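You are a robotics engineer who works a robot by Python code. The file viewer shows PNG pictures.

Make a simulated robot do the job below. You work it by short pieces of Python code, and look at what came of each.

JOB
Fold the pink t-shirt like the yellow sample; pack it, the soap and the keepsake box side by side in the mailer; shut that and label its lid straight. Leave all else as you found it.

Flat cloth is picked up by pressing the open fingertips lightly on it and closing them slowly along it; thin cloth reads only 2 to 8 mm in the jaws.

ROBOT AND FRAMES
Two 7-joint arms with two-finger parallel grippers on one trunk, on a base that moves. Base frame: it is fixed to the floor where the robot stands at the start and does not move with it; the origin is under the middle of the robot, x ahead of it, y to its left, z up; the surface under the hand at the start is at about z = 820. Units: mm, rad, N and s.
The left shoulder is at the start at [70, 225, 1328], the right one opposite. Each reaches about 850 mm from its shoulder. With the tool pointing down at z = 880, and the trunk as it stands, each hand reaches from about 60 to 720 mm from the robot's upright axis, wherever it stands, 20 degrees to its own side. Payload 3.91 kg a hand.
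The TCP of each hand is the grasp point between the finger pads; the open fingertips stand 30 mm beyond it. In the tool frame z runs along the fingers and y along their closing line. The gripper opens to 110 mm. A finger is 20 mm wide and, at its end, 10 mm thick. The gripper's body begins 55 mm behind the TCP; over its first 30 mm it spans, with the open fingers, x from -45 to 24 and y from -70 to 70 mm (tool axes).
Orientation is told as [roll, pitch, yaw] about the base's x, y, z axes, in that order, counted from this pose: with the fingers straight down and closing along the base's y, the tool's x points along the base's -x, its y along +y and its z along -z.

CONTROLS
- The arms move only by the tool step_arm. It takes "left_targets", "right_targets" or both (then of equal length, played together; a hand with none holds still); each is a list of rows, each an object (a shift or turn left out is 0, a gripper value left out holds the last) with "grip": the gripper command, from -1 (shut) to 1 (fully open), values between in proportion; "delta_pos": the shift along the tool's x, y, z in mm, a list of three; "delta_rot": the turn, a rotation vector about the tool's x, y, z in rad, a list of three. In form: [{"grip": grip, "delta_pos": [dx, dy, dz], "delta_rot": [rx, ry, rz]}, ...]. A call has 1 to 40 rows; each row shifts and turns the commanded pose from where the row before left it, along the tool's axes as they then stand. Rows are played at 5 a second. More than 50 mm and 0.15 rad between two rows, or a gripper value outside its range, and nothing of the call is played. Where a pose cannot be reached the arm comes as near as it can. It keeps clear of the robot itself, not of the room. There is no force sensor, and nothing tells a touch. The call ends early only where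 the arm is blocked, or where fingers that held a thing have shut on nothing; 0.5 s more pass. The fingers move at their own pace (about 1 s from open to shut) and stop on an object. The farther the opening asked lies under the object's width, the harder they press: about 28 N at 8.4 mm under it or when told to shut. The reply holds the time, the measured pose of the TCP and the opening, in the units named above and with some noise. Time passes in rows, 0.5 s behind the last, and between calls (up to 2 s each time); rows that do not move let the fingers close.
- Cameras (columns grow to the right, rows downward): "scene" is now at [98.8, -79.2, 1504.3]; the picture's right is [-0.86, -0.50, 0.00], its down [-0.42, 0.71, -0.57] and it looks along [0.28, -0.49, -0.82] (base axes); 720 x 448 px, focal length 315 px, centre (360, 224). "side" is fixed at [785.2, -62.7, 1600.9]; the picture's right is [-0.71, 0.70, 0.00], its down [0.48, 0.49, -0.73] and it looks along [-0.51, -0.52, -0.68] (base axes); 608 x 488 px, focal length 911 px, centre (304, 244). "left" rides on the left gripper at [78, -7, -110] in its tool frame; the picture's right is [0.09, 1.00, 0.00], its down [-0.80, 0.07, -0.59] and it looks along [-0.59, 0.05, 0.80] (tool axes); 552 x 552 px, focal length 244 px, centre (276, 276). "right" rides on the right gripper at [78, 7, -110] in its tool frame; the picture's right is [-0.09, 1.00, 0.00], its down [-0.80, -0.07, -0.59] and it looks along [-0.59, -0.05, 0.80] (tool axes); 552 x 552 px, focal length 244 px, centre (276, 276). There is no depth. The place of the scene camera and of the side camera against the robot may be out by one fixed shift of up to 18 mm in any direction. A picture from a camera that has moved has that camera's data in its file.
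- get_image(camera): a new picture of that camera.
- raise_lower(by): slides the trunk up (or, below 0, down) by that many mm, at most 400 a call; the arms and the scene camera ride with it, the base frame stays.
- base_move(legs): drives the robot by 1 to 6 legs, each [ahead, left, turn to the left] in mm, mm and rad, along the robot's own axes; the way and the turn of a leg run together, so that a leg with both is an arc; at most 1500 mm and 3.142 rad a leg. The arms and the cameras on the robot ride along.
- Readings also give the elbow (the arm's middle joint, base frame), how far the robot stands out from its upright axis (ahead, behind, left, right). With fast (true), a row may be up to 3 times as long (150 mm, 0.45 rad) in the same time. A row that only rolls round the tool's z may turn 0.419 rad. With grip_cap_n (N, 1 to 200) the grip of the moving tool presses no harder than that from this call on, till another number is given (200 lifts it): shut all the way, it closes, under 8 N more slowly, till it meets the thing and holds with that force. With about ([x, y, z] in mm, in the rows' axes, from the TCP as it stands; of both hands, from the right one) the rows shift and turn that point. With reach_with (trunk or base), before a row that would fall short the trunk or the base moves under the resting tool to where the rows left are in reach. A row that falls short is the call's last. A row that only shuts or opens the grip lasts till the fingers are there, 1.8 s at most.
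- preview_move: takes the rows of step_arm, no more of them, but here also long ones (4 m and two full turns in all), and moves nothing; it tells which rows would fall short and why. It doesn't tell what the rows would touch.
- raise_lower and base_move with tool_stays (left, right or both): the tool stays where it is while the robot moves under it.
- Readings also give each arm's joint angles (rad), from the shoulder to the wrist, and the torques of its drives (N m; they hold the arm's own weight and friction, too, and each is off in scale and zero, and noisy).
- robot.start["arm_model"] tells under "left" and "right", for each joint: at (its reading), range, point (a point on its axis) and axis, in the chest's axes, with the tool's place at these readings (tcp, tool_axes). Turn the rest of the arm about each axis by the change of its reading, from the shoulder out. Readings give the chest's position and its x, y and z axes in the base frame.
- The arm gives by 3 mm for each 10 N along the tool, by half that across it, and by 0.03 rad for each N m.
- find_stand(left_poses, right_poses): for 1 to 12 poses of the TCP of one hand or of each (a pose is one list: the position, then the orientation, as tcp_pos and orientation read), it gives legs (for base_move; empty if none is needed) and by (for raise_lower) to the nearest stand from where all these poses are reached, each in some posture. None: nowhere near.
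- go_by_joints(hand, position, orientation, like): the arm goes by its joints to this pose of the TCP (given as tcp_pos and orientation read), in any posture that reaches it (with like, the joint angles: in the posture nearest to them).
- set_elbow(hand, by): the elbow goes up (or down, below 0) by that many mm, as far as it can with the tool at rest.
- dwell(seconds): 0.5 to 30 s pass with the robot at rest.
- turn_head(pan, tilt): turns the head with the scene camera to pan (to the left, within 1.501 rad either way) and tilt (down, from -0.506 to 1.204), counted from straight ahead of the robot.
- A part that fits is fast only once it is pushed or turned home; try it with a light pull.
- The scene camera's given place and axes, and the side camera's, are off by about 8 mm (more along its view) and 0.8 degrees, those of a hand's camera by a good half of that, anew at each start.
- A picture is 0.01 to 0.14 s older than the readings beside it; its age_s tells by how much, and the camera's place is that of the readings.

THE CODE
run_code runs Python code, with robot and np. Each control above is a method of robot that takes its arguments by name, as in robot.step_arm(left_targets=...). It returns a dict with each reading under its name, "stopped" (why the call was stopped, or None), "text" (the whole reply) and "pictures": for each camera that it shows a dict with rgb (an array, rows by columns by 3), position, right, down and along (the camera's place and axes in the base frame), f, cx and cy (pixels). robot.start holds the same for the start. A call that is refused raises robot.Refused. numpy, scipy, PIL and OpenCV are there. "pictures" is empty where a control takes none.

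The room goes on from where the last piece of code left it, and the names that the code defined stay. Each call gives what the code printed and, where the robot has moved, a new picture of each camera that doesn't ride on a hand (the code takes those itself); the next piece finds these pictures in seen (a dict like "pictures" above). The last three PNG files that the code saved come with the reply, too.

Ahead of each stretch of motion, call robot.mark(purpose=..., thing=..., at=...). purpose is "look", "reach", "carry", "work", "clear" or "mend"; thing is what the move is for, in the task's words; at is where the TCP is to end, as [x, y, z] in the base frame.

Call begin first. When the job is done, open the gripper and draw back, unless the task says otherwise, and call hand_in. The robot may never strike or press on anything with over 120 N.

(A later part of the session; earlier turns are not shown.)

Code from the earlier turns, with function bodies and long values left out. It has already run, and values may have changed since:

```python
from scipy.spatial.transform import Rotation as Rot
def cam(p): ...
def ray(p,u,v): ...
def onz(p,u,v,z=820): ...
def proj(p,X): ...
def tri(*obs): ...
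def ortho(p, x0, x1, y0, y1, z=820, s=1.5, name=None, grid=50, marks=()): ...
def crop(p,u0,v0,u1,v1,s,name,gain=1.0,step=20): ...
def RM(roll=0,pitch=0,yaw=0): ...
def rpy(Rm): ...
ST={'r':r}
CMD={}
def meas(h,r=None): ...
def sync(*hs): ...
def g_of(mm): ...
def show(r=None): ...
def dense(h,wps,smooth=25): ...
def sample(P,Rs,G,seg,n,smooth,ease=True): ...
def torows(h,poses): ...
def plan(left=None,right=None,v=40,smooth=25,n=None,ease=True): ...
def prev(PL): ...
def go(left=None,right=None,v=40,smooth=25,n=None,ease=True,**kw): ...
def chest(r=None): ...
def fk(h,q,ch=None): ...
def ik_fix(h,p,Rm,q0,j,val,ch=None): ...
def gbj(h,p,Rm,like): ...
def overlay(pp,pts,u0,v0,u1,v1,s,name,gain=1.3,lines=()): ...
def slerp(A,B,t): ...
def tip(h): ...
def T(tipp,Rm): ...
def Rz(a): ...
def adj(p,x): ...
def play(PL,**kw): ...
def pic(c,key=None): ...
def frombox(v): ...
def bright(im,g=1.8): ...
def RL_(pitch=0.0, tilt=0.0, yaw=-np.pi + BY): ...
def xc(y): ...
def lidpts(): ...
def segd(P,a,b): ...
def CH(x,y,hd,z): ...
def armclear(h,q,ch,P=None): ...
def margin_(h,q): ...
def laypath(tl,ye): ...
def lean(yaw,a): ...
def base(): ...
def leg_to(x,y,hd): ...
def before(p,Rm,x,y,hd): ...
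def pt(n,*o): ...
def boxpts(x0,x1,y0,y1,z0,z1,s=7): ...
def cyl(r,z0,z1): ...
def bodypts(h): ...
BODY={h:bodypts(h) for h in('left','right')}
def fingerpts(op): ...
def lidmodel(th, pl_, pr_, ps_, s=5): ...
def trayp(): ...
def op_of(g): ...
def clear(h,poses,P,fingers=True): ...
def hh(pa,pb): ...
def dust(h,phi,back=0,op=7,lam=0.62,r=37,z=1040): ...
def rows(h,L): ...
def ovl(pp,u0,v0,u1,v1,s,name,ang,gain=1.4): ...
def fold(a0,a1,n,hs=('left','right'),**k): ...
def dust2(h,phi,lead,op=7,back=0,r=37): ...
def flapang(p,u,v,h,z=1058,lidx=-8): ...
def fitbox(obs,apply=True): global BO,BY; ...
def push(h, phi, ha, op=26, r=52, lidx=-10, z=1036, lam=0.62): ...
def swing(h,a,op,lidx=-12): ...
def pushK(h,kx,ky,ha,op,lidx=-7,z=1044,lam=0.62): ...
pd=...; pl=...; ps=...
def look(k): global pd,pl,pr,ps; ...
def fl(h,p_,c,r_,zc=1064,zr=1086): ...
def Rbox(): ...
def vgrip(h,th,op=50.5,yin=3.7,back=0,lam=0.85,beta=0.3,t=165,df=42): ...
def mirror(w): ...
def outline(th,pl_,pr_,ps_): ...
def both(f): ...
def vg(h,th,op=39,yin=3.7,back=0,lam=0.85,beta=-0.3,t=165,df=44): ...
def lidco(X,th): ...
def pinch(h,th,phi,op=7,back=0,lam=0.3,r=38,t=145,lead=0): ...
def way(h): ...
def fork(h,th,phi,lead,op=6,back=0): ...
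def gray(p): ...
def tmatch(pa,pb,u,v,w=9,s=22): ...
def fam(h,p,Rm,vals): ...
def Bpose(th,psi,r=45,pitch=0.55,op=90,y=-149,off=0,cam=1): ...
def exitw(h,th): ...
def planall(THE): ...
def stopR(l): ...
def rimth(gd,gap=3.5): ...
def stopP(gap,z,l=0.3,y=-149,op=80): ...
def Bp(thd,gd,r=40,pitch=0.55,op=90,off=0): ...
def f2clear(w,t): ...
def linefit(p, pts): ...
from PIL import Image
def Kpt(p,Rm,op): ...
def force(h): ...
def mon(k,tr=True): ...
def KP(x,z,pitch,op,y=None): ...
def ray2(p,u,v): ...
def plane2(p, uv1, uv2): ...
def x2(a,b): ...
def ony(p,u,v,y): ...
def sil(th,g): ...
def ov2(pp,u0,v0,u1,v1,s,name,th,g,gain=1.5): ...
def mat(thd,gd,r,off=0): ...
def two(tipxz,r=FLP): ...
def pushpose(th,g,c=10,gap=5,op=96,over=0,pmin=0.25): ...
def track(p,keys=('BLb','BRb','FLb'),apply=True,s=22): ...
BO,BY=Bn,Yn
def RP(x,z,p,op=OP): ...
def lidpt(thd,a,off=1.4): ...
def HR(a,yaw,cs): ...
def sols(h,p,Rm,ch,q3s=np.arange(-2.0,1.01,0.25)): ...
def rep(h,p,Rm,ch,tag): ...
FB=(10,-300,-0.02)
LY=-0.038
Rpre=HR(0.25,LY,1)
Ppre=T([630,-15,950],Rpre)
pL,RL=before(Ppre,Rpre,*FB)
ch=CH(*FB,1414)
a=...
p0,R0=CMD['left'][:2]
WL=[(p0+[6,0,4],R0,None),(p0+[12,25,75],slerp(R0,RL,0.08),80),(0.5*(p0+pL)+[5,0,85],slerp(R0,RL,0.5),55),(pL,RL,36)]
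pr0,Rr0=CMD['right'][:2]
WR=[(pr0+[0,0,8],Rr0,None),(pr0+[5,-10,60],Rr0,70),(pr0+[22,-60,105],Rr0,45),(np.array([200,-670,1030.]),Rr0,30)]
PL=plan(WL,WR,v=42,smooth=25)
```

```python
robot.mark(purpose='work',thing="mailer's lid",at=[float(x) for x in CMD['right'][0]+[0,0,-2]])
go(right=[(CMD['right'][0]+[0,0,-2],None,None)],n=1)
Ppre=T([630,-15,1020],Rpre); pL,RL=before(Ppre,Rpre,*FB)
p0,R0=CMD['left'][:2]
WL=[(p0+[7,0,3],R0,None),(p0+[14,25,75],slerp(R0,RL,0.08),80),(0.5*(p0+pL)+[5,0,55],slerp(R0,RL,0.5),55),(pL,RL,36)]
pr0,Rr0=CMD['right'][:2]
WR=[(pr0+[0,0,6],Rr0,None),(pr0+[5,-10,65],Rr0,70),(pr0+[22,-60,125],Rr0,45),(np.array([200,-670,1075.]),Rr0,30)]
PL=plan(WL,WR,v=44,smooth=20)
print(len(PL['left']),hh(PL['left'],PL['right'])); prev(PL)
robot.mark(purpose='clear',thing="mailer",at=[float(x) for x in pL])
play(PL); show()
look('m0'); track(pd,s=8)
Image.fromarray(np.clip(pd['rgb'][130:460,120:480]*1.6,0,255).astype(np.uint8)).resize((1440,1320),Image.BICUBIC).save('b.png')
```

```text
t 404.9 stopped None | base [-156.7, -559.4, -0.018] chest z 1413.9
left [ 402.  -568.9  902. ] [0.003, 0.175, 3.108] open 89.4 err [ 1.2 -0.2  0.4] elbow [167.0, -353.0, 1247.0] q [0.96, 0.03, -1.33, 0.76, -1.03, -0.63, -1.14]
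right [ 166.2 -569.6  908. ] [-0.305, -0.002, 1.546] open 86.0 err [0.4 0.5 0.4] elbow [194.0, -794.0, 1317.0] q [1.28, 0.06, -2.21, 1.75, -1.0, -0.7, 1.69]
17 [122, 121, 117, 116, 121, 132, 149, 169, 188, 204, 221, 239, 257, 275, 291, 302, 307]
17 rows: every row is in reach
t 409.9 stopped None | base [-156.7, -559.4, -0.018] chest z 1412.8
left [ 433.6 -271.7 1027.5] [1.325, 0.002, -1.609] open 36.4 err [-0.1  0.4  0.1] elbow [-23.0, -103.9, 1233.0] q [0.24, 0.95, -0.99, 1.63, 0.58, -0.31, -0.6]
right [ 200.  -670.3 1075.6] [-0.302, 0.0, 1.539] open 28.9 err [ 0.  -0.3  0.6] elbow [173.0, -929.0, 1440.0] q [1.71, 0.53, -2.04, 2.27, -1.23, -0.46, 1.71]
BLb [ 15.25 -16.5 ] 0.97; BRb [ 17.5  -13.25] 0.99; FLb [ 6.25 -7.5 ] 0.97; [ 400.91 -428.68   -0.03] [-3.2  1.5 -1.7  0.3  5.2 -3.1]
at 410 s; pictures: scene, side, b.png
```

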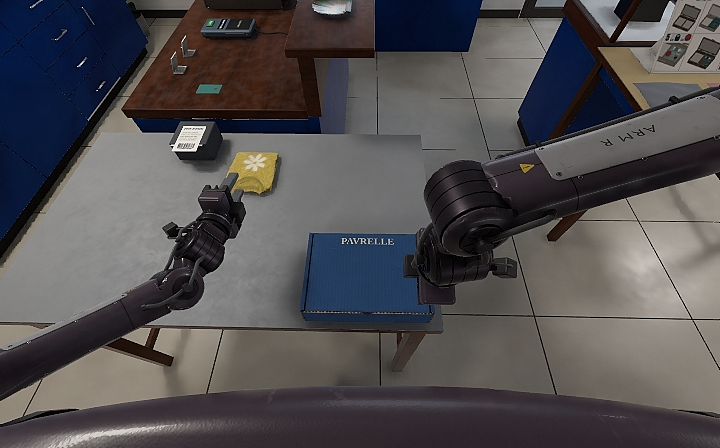

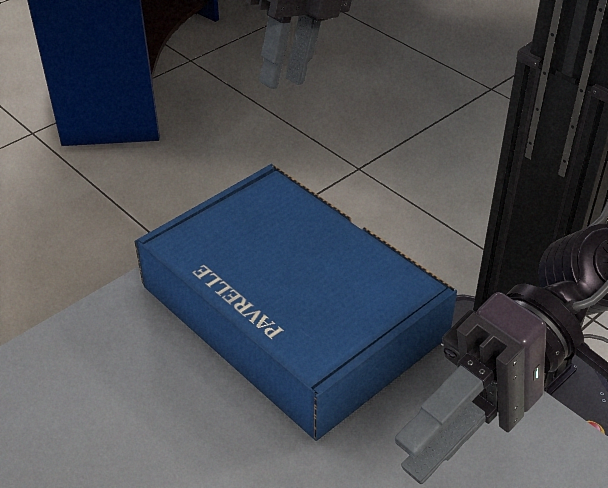

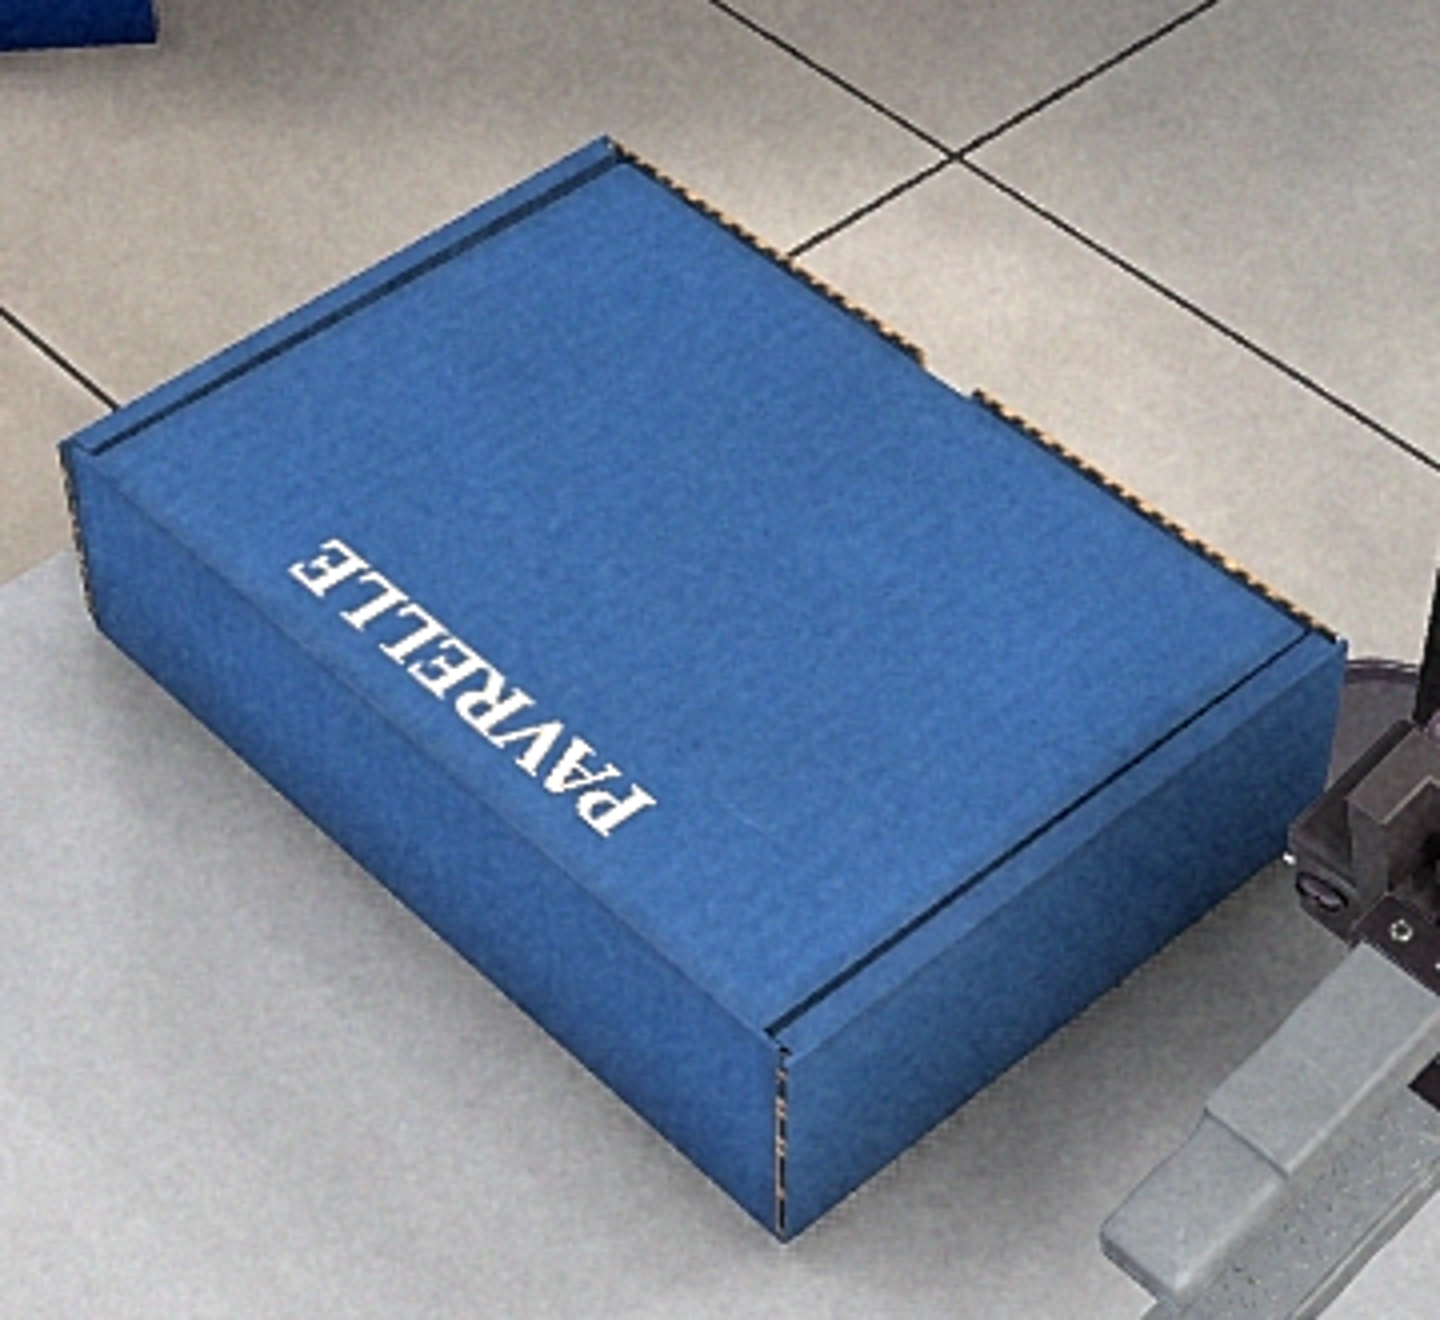

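```python
track(pd,keys=('BLb','BRb'),s=4)
PD0=pd
def onzb(p,u,v,z): 
    o,w=ray2(p,u,v); return o+w*(z-o[2])/w[2]
f4=lambda x,y:(120+x/4-0.375,130+y/4-0.375)
for n_,uv,z in [('print',(655,800),73),('print',(607,835),73),('print',(330,540),73),('print',(290,572),73),('BL top',(790,1058),74),('FL top',(1347,643),74),('FR top',(607,136),74),('BR top',(61,443),74)]:
    print(n_,np.round(onzb(pd,*f4(*uv),z),1))
robot.mark(purpose='reach',thing='label',at=[600.,-15.,957.])
r=robot.base_move(legs=[leg_to(*FB)]); ST['r']=r; print(r['stopped'])
r=robot.raise_lower(by=-70); ST['r']=r; sync(); show()
look('m1')
Image.fromarray(np.clip(pl['rgb']*1.3,0,255).astype(np.uint8)).resize((1104,1104),Image.BICUBIC).save('a.png')
crop(ps,180,60,420,260,5,'b.png',1.2)
```

```text
BLb [ 15.25 -16.5 ] 0.97; BRb [ 17.5  -13.25] 0.99; [ 397.39 -427.64   -0.03] [ 0.  0. -0. -0.]
print [-33.  -83.9  73. ]
print [-16.3 -83.4  73. ]
print [ -31.1 -214.1   73. ]
print [ -15.5 -211.8   73. ]
BL top [-1.4 -1.1 74. ]
FL top [-203.8    1.    74. ]
FR top [-203.3 -294.1   74. ]
BR top [   0.6 -294.9   74. ]
None
t 414.0 stopped None | base [11.2, -301.4, -0.027] chest z 1342.4
left [603.8 -13.1 958.5] [1.325, 0.002, -1.614] open 36.4 err [0. 0. 0.] elbow [148.0, 157.0, 1163.0] q [0.24, 0.95, -0.98, 1.63, 0.58, -0.31, -0.6]
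right [ 367.7 -409.5 1005.4] [-0.302, 0.0, 1.534] open 28.9 err [0. 0. 0.] elbow [341.0, -668.0, 1370.0] q [1.71, 0.53, -2.04, 2.27, -1.23, -0.46, 1.71]
at 414 s; pictures: scene, side, a.png, b.png
```

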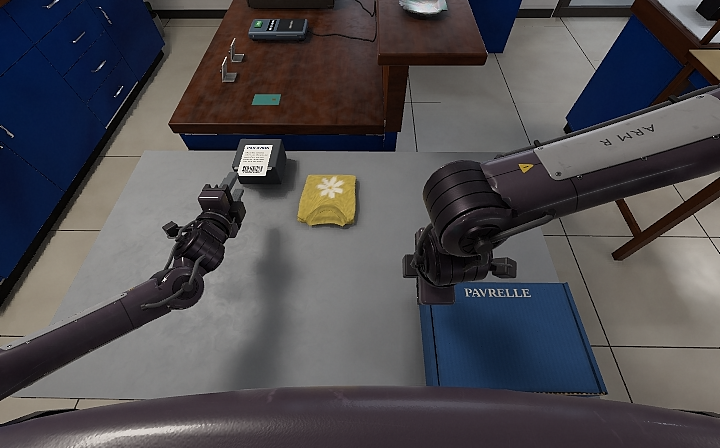

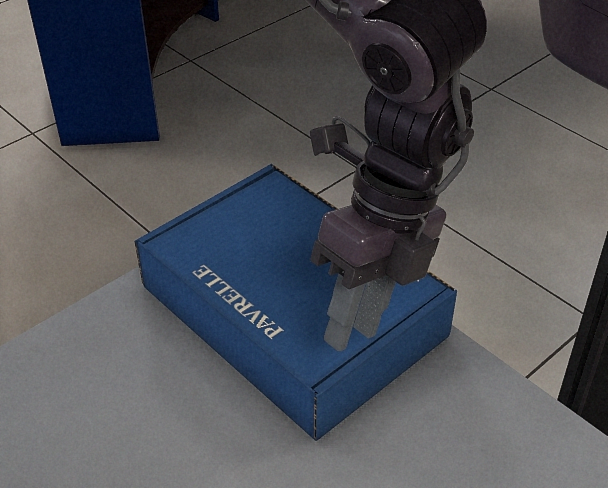

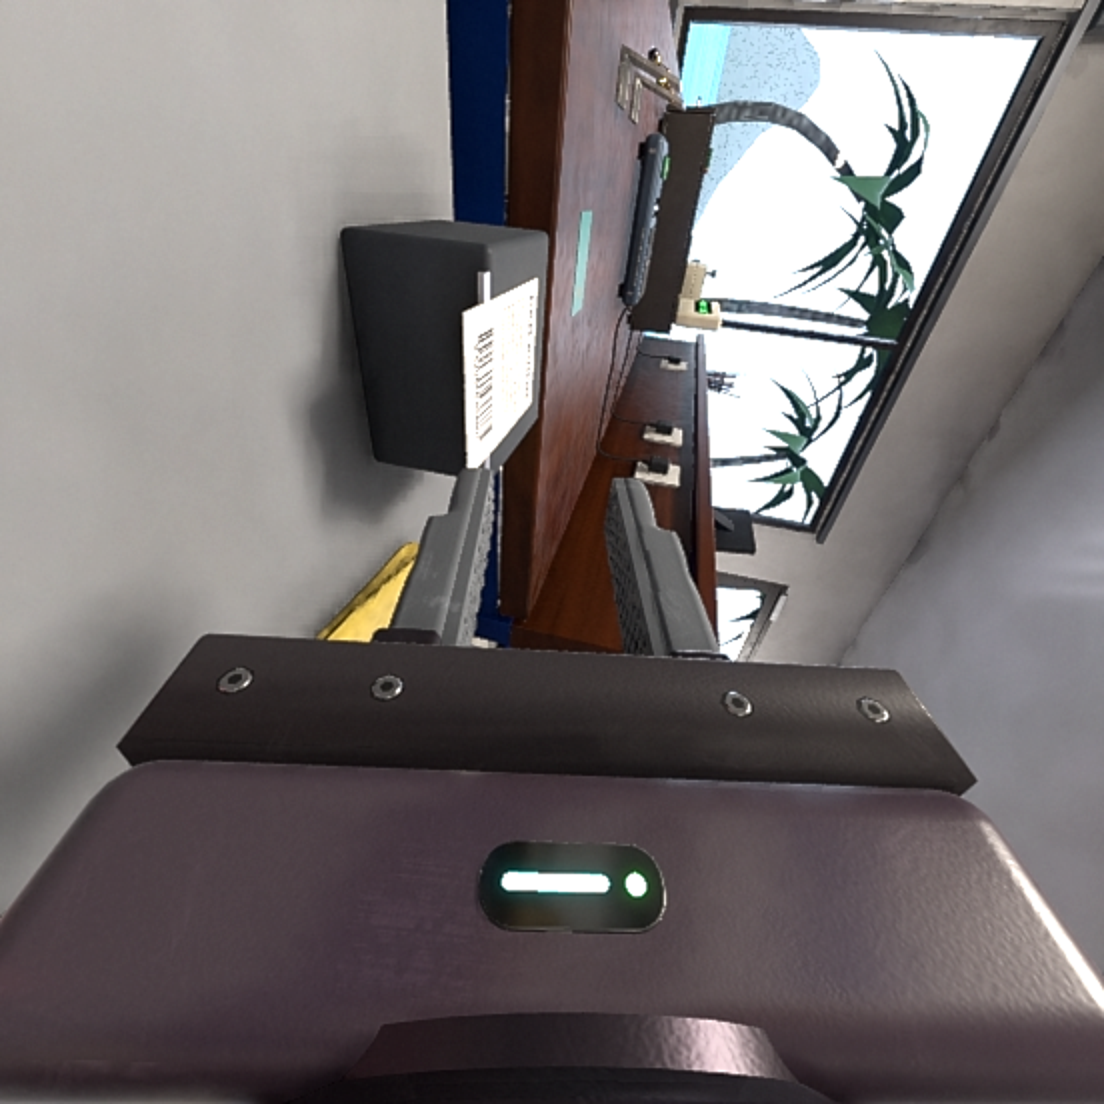

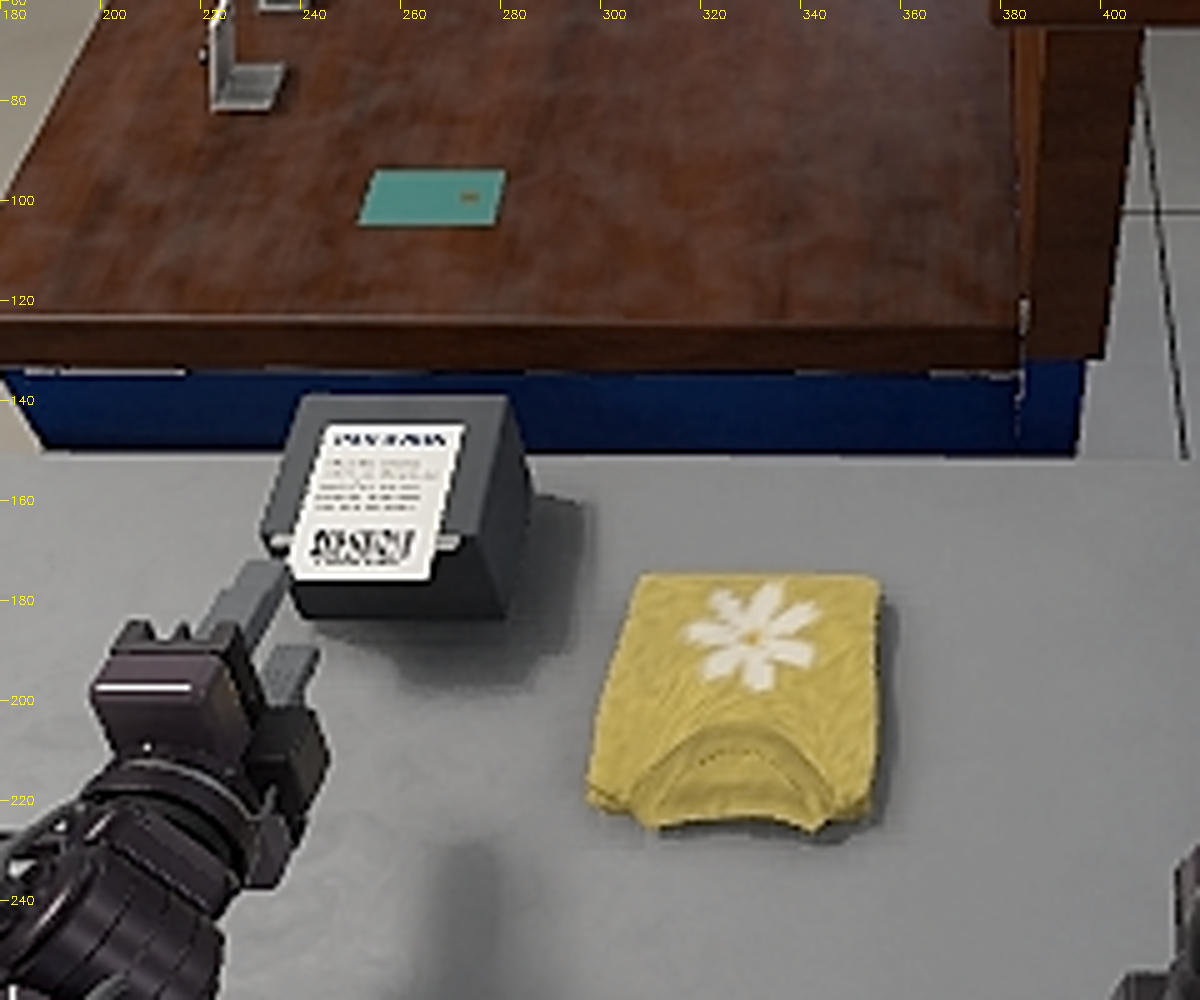

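```python
crop(pl,160,100,290,250,8,'a.png',1.2,step=10)
crop(ps,225,130,295,190,14,'b.png',1.0,step=10)
print(pl['position'])
```

```text
[501.9   71.57 977.98]
at 414 s; pictures: a.png, b.png
```

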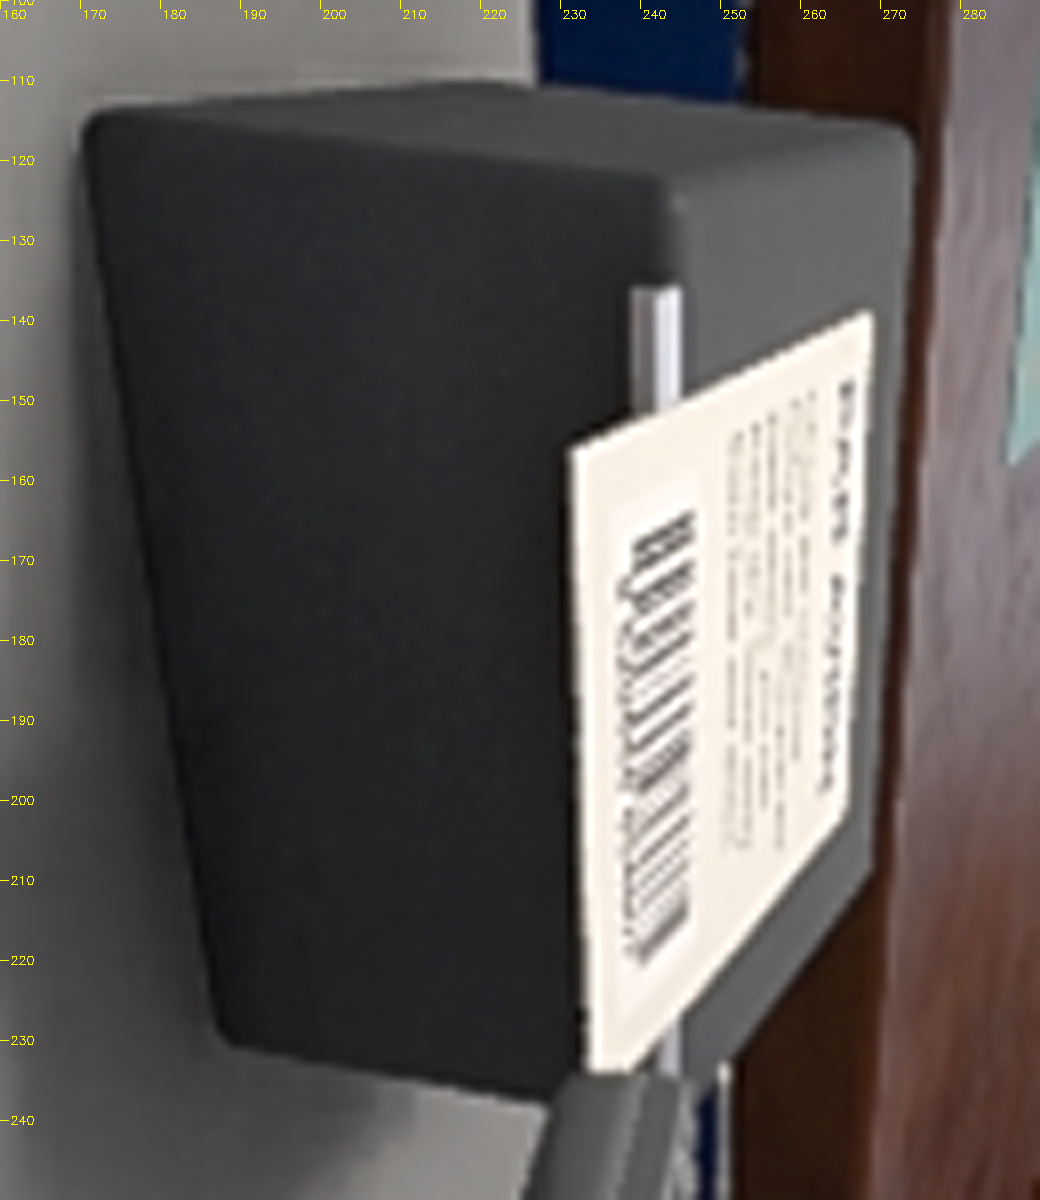

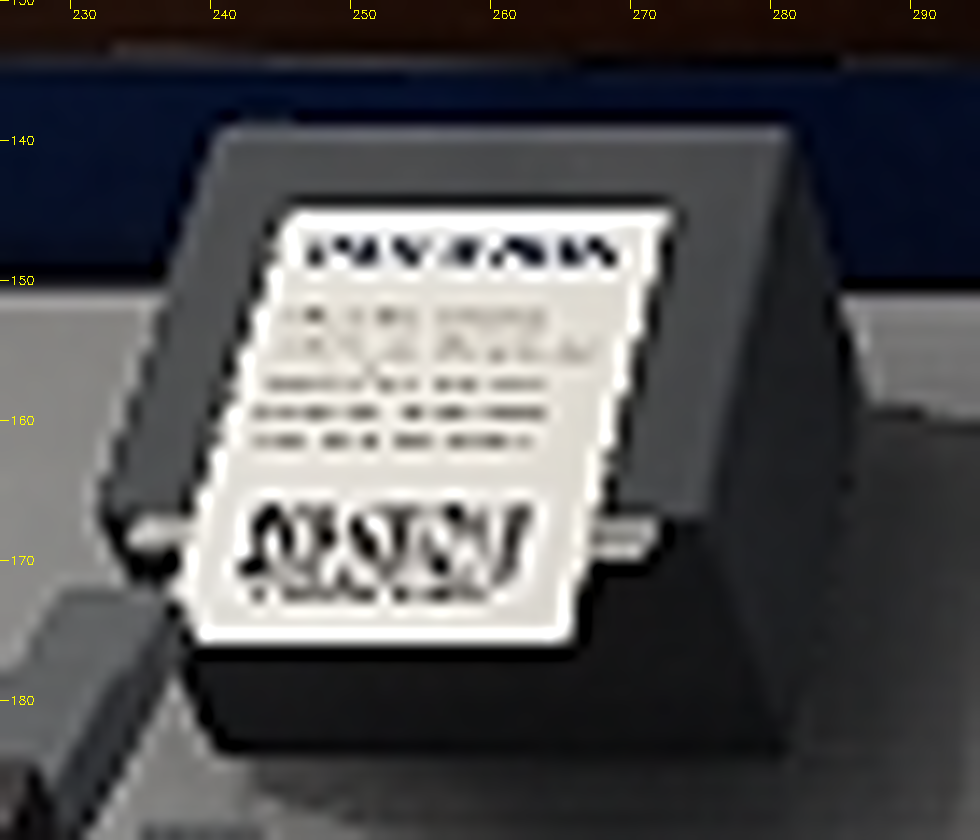

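```python
fa=lambda x,y:(160+(x+.5)/8-.5,100+(y+.5)/8-.5); fb=lambda x,y:(225+(x+.5)/14-.5,130+(y+.5)/14-.5)
for n_,A,B in [('FL',(873,311),(285,210)),('FR',(849,808),(673,210)),('NL',(568,448),(158,644)),('barL front top',(655,287),(124,545))]:
    X,e=tri((pl,*fa(*A)),(ps,*fb(*B))); print(n_,np.round(X,1),np.round(e,1))
for z in (892,893,894):
    print(z,[ (n_,np.round(onz(pl,*fa(*A),z),1).tolist()) for n_,A in [('FL',(873,311)),('FR',(849,808)),('NL',(568,448)),('Nmid',(585,1060))]])
print('NR scene',onz(ps,*fb(570,644),893),'bar R',onz(ps,*fb(648,550),892.5),onz(ps,*fb(660,520),892.5))
print('disp bottom',onz(pl,*fa(80,125),821.5),onz(pl,*fa(218,1030),821.5),onz(ps,*fb(215,752),821.5),onz(ps,*fb(790,752),821.5))
print('bar',[np.round(onz(pl,*fa(*A),892.5),1) for A in [(655,287),(682,287),(660,1065)]])
```

```text
FL [818.4  16.1 893.8] [0.2 0.2]
FR [818.1 -60.6 892.6] [0.8 0.8]
NL [704.9  20.4 892.6] [0.4 0.4]
barL front top [729.8  31.4 892.9] [0.3 0.3]
892 [('FL', [824.6, 14.9, 892.0]), ('FR', [822.7, -61.8, 892.0]), ('NL', [705.5, 20.0, 892.0]), ('Nmid', [702.0, -49.0, 892.0])]
893 [('FL', [820.9, 15.5, 893.0]), ('FR', [819.0, -60.3, 893.0]), ('NL', [703.1, 20.6, 893.0]), ('Nmid', [699.6, -47.6, 893.0])]
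894 [('FL', [817.1, 16.2, 894.0]), ('FR', [815.2, -58.7, 894.0]), ('NL', [700.7, 21.2, 894.0]), ('Nmid', [697.3, -46.2, 894.0])]
NR scene [702.38 -56.59 893.  ] bar R [725.87 -67.98 892.5 ] [733.45 -69.28 892.5 ]
disp bottom [735.89  39.24 821.5 ] [731.06 -73.04 821.5 ] [739.44  39.89 821.5 ] [735.53 -78.   821.5 ]
bar [array([730.3,  31.1, 892.5]), array([738.9,  30. , 892.5]), array([726.4, -62.3, 892.5])]
at 414 s; pictures: none, as the robot has not moved
```

```python
LY=-0.039; Rg=HR(0.16,LY,1); ex=Rz(LY)@[1,0,0]
NC=np.array([702.5,-18,893.]); TG=NC+17*ex+[0,0,-1.3]
W=[(T(TG-62*ex+[0,0,14],HR(0.19,LY,1)),HR(0.19,LY,1),32),(T(TG-27*ex+[0,0,2.5],Rg),Rg,28)]
PL=plan(left=W,v=28); prev(PL)
robot.mark(purpose='reach',thing='label',at=[float(x) for x in T(TG,Rg)])
play(PL); show()
look('m2')
overlay(pl,[],130,100,400,350,4,'a.png',1.2,[[np.array(x,float) for x in [(704,20.4,893),(701,-56.2,893),(815,-60.6,893),(818,16,893),(704,20.4,893)]]])
```

```text
41 rows: every row is in reach
STOPPED/SHORT None
t 422.7 stopped None | base [11.2, -301.4, -0.027] chest z 1342.9
left [674.2 -23.8 984.1] [-1.25, 0.075, 1.368] open 29.6 err [20.3 -7.7 81.9] elbow [279.0, 149.0, 1290.0] q [1.36, 0.92, -2.28, 1.46, 0.56, -0.36, -2.99]
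right [ 367.4 -409.3 1005.5] [-0.302, 0.0, 1.536] open 28.9 err [-0.3  0.2  0.1] elbow [341.0, -667.0, 1371.0] q [1.71, 0.53, -2.04, 2.28, -1.23, -0.46, 1.72]
Traceback (most recent call last):
  File "code218", line 6, in <module>
    play(PL); show()
    ~~~~^^^^
  File "code51", line 12, in play
    print('STOPPED/SHORT',r['stopped']); show(); sync(*PL.keys()); raise RuntimeError('short')
                                                                   ^^^^^^^^^^^^^^^^^^^^^^^^^^^
RuntimeError: short
at 423 s; pictures: scene, side
```

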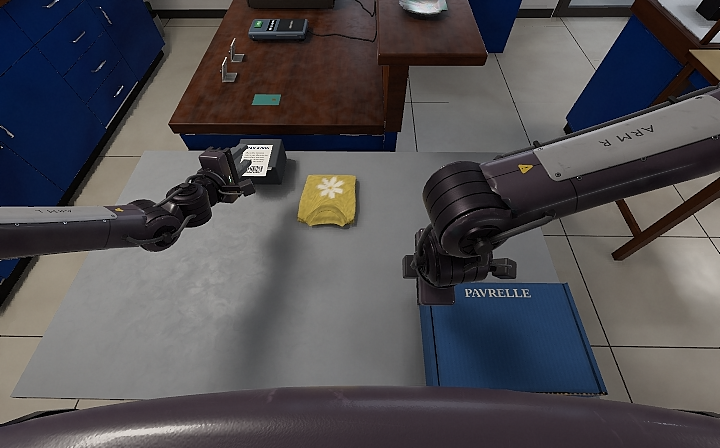

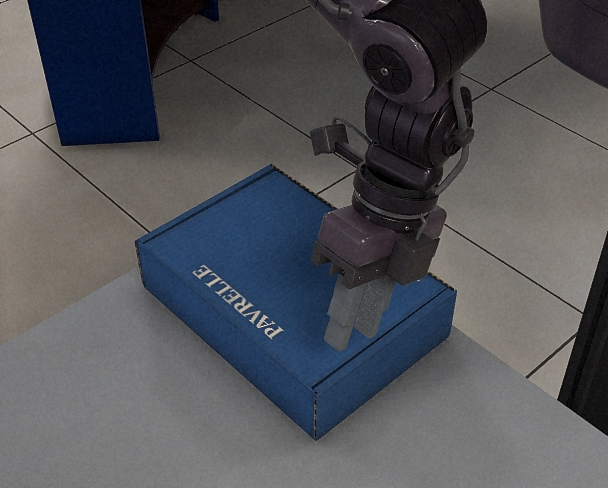

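```python
print(R0)
names=set()
for f in [RM,meas,rpy,torows,sample,dense,plan,play,go,lean,T,tip,slerp,pic,adj,cam,proj,ray,onz,overlay,gray,fk,ik_fix,chest,base,leg_to,before,g_of,op_of,look,fingerpts,boxpts,hh,ortho]:
    names|={n for n in f.__code__.co_names if n in globals() and not callable(globals()[n])}
print(names)
```

```text
[[ 0.99 -0.03  0.17]
 [-0.03 -1.   -0.01]
 [ 0.17 -0.   -0.99]]
{'cv2', 'RAW', 'ST', 'np', 'PICS', 'CI', 'R0', 'pl', 'ps', 'Image', 'GR', 'robot', 'pd', 'pr', 'BODY', 'x', 'r_', 'CMD', 'AM', 'EE'}
at 423 s; pictures: none, as the robot has not moved
```

```python
R0=np.diag([-1.,1,-1])
def RM(roll=0,pitch=0,yaw=0): return Rot.from_euler('xyz',[roll,pitch,yaw]).as_matrix()@np.diag([-1.,1,-1])
def rpy(Rm): return Rot.from_matrix(Rm@np.diag([-1.,1,-1])).as_euler('xyz')
r=robot.get_image(camera='left')
sync(); show()
for h in ('left','right'):
    q=np.array(ST['r'][h+'_joint angles']); pf,Rf,_=fk(h,q); print(h,np.round(pf-CMD[h][0],1),np.round(Rot.from_matrix(Rf.T@CMD[h][1]).as_rotvec(),3))
print(np.round(rpy(HR(0.25,-0.038,1)),3))
Rt=HR(0.2,LY,1); Pt=T(TG-62*ex+[0,0,32],Rt)
q0=np.array(ST['r']['left_joint angles']); q1,e=ik_fix('left',Pt,Rt,np.array([0.5,0.8,-1.25,1.3,0.7,-0.2,-0.45]),2,-1.35); print(np.round(q1,2),e,Pt)
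for s in np.linspace(0,1,11):
    p,Rm,_=fk('left',q0+s*(q1-q0)); B=p+np.vstack([BODY['left'],fingerpts(30)])@Rm.T
    near=B[B[:,0]>690]
    print(round(s,1),np.round(p),'low',round(B[:,2].min()),'low beyond x690',round(near[:,2].min()) if len(near) else None)
```

```text
t 422.7 stopped None | base [11.2, -301.4, -0.027] chest z 1342.9
left [674.2 -23.8 984.1] [-1.25, 0.075, 1.368] open 29.6 err [0. 0. 0.] elbow [279.0, 149.0, 1290.0] q [1.36, 0.92, -2.28, 1.46, 0.56, -0.36, -2.99]
right [ 367.4 -409.3 1005.5] [-0.302, 0.0, 1.536] open 28.9 err [0. 0. 0.] elbow [341.0, -667.0, 1371.0] q [1.71, 0.53, -2.04, 2.28, -1.23, -0.46, 1.72]
left [-2.5  2.6  1.9] [-0. -0.  0.]
right [-3.3  2.1  1.2] [-0. -0. -0.]
[ 1.32  0.   -1.61]
[ 0.51  0.87 -1.35  1.4   0.72 -0.29 -0.45] 3.468605318169173e-12 [628.15 -15.1  929.66]
0.0 [672. -21. 986.] low 935 low beyond x690 952
0.1 [669. -35. 980.] low 925 low beyond x690 950
0.2 [666. -46. 974.] low 923 low beyond x690 971
0.3 [662. -53. 969.] low 928 low beyond x690 961
0.4 [659. -58. 964.] low 931 low beyond x690 952
0.5 [655. -59. 959.] low 928 low beyond x690 956
0.6 [651. -56. 954.] low 918 low beyond x690 None
0.7 [647. -51. 949.] low 898 low beyond x690 None
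0.8 [642. -42. 943.] low 884 low beyond x690 None
0.9 [635. -30. 937.] low 875 low beyond x690 None
1.0 [628. -15. 930.] low 872 low beyond x690 None
at 423 s; pictures: none, as the robot has not moved
```

```python
robot.mark(purpose='mend',thing='label',at=[float(x) for x in Pt])
r=gbj('left',Pt,Rt,q1)
look('m2')
LAB=[np.array(x,float) for x in [(704,20.4,893),(701,-56.2,893),(815,-60.6,893),(818,16,893),(704,20.4,893)]]
overlay(pl,[],130,80,400,350,4,'a.png',1.2,[LAB])
W=[(T(TG-45*ex+[0,0,8],HR(0.17,LY,1)),HR(0.17,LY,1),None),(T(TG-25*ex+[0,0,2],Rg),Rg,None)]
PL=plan(left=W,v=22); print(len(PL['left'])); print(torows('left',PL['left']))
```

```text
t 426.2 stopped None | base [11.2, -301.4, -0.027] chest z 1342.6
left [628.8 -15.  929.6] [1.37, 0.0, -1.611] open 29.6 err [ 0.6  0.1 -0.1] elbow [191.0, 139.0, 1161.0] q [0.47, 0.87, -1.3, 1.41, 0.7, -0.28, -0.47]
right [ 368.1 -409.7 1005.3] [-0.302, 0.0, 1.534] open 28.9 err [ 0.7 -0.4 -0.2] elbow [341.0, -668.0, 1370.0] q [1.71, 0.53, -2.04, 2.27, -1.23, -0.46, 1.71]
4
[{'grip': -0.4720594664597149, 'delta_pos': [5.04854368286623e-15, -5.949620797690037, 6.062316664507004], 'delta_rot': [-0.00848165317169087, -2.077464949254526e-16, 3.231468947779504e-16]}, {'grip': -0.4720594664597149, 'delta_pos': [-4.965110096262764e-15, -9.19017734655307, 13.379050672587981], 'delta_rot': [-0.01449365868440199, 7.194928892790812e-17, -9.441587244838366e-18]}, {'grip': -0.4720594664597149, 'delta_pos': [8.340529148453135e-15, -7.655058311846286, 14.10886294667508], 'delta_rot': [-0.012964522492019572, 1.8900363447643627e-16, -3.2347863479289303e-16]}, {'grip': -0.4720594664597149, 'delta_pos': [-4.0725120767569905e-15, -1.1989379196202814, 8.409055763993816], 'delta_rot': [-0.004060165651887586, -2.849595142783383e-16, 5.059081738097974e-16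]}]
at 426 s; pictures: scene, side, a.png
```

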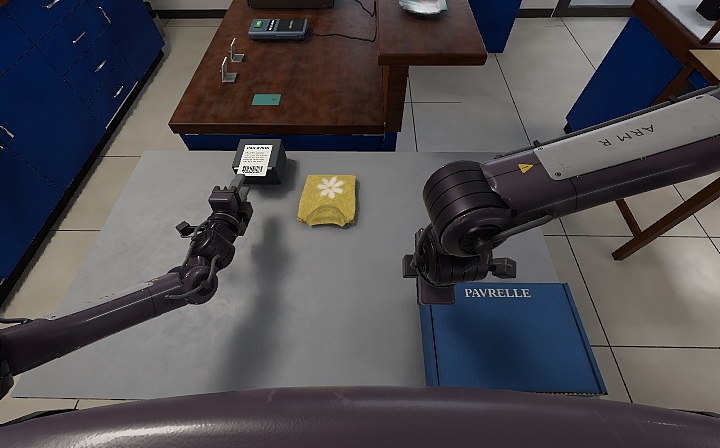

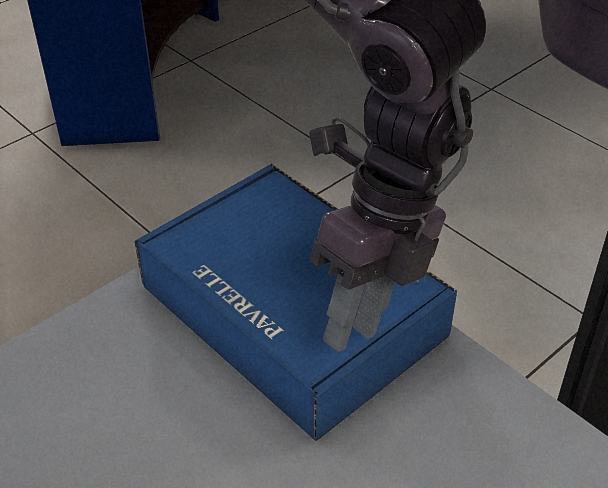

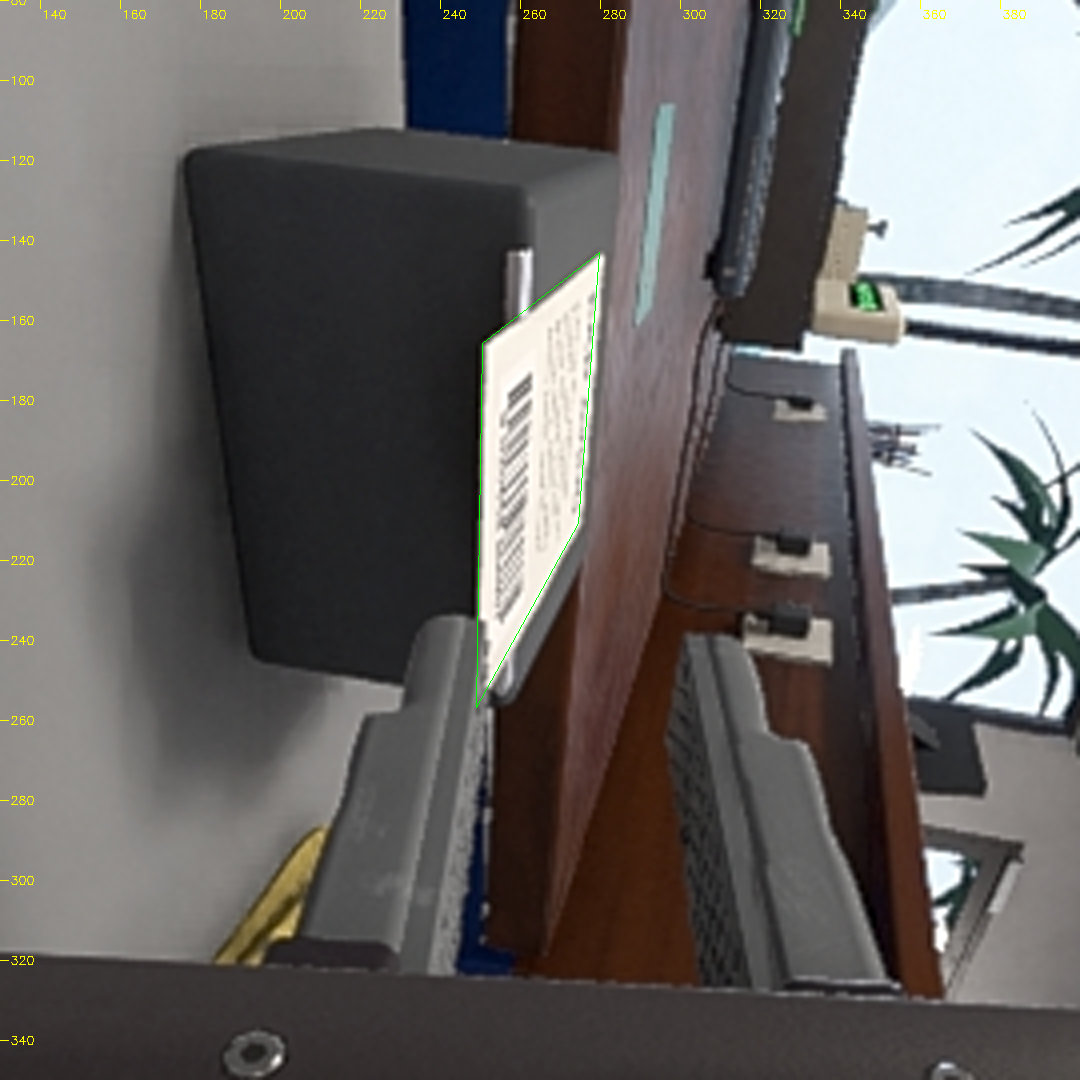

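```python
W=[(T(TG-42*ex+[0,0,7],HR(0.17,LY,1)),HR(0.17,LY,1),26),(T(TG-22*ex+[0,0,2],Rg),Rg,22),(T(TG,Rg),Rg,20)]
PL=plan(left=W,v=18,smooth=12); print(len(PL['left']))
assert len(PL['left'])<9
robot.mark(purpose='reach',thing='label',at=[float(x) for x in T(TG,Rg)])
play(PL); show()
look('m3')
overlay(pl,[],130,100,400,370,4,'a.png',1.2,[LAB])
crop(ps,200,120,300,240,9,'b.png',1.0,step=10)
```

```text
6
t 428.4 stopped None | base [11.2, -301.4, -0.027] chest z 1342.6
left [690.1 -17.5 896.2] [1.405, 0.0, -1.611] open 20.4 err [ 0.2  0.  -0.3] elbow [229.0, 81.0, 1130.0] q [0.55, 0.63, -1.27, 1.0, 0.65, -0.11, -0.41]
right [ 368.  -409.8 1005.2] [-0.302, 0.0, 1.534] open 28.9 err [ 0.6 -0.5 -0.3] elbow [341.0, -667.0, 1370.0] q [1.71, 0.53, -2.04, 2.27, -1.23, -0.46, 1.72]
at 428 s; pictures: scene, side, a.png, b.png
```

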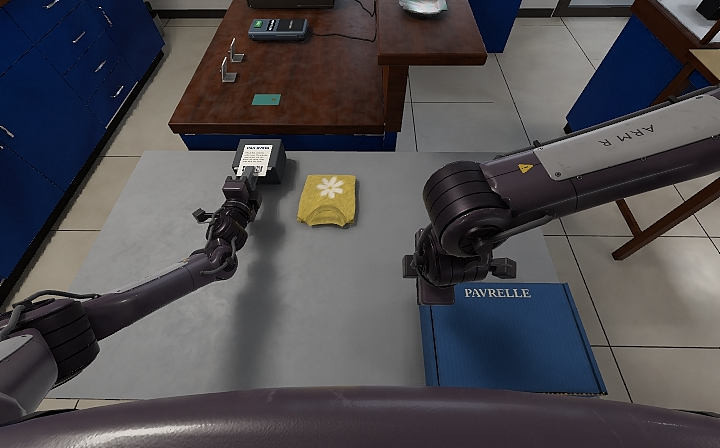

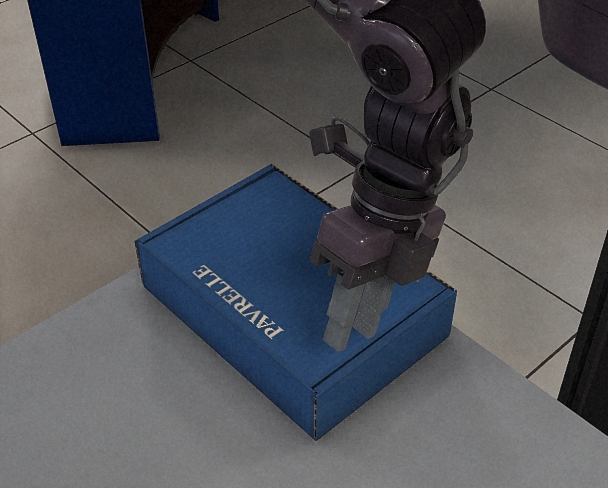

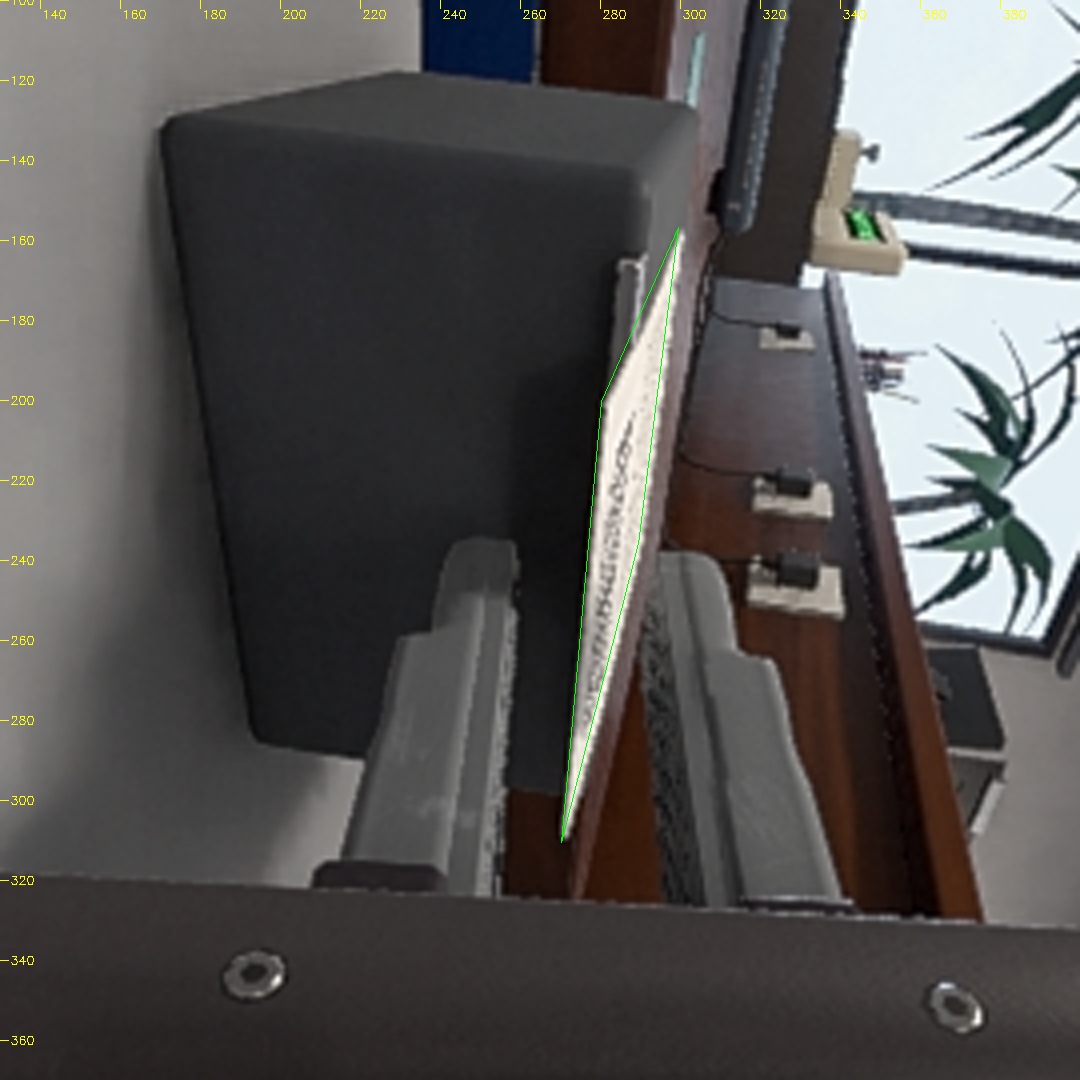

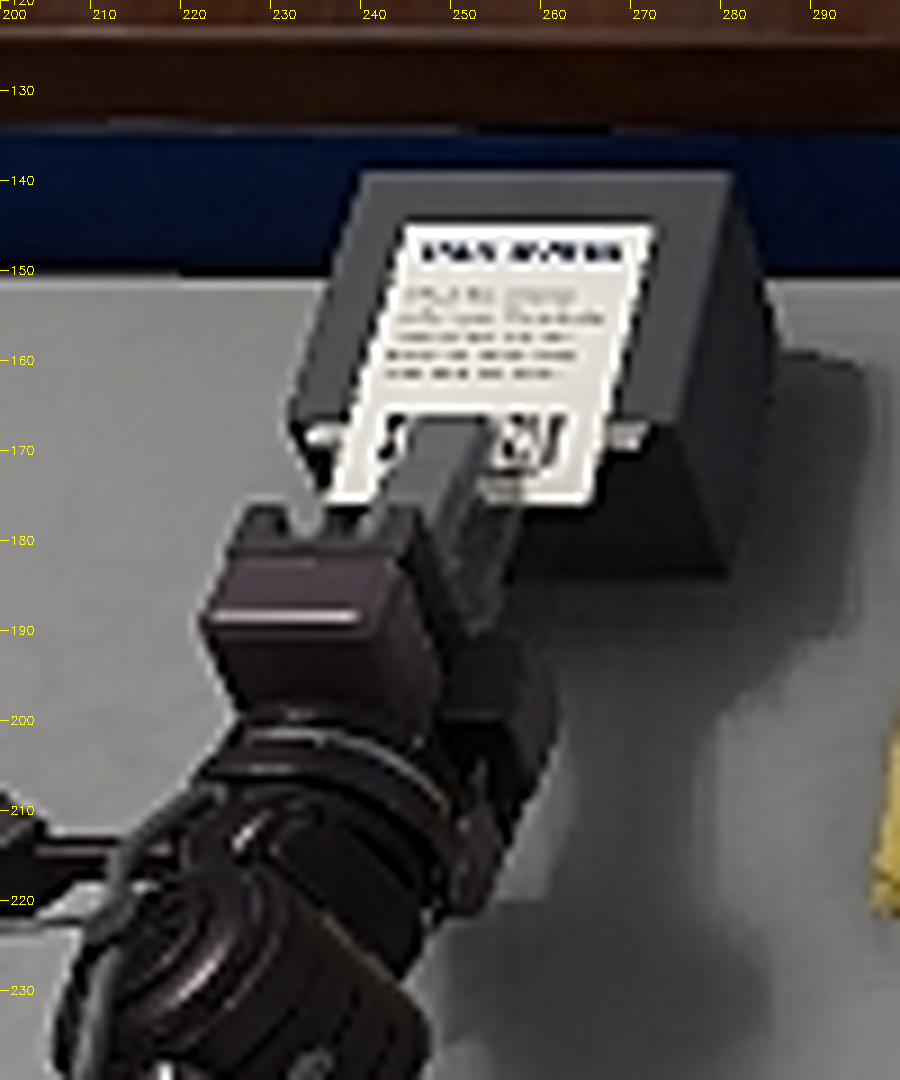

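```python
robot.mark(purpose='work',thing='label',at=[float(x) for x in CMD['left'][0]+[0,0,1.5]])
p=CMD['left'][0]+[0,0,1.5]
play({'left':[(p,Rg,g_of(10)),(p,Rg,-1.0)]}); show()
look('m4')
overlay(pl,[],130,100,400,370,4,'a.png',1.2,[LAB])
crop(ps,200,120,300,240,9,'b.png',1.0,step=10)
```

```text
t 429.3 stopped None | base [11.1, -301.5, -0.027] chest z 1342.7
left [690.4 -18.  901.8] [1.429, -0.002, -1.613] open 0.0 err [ 0.5 -0.5  3.8] elbow [229.0, 80.0, 1129.0] q [0.55, 0.62, -1.27, 0.99, 0.67, -0.1, -0.41]
right [ 367.7 -410.3 1005.2] [-0.302, 0.0, 1.534] open 28.9 err [ 0.3 -1.  -0.3] elbow [341.0, -668.0, 1370.0] q [1.71, 0.53, -2.04, 2.27, -1.23, -0.46, 1.71]
at 429 s; pictures: scene, side, a.png, b.png
```

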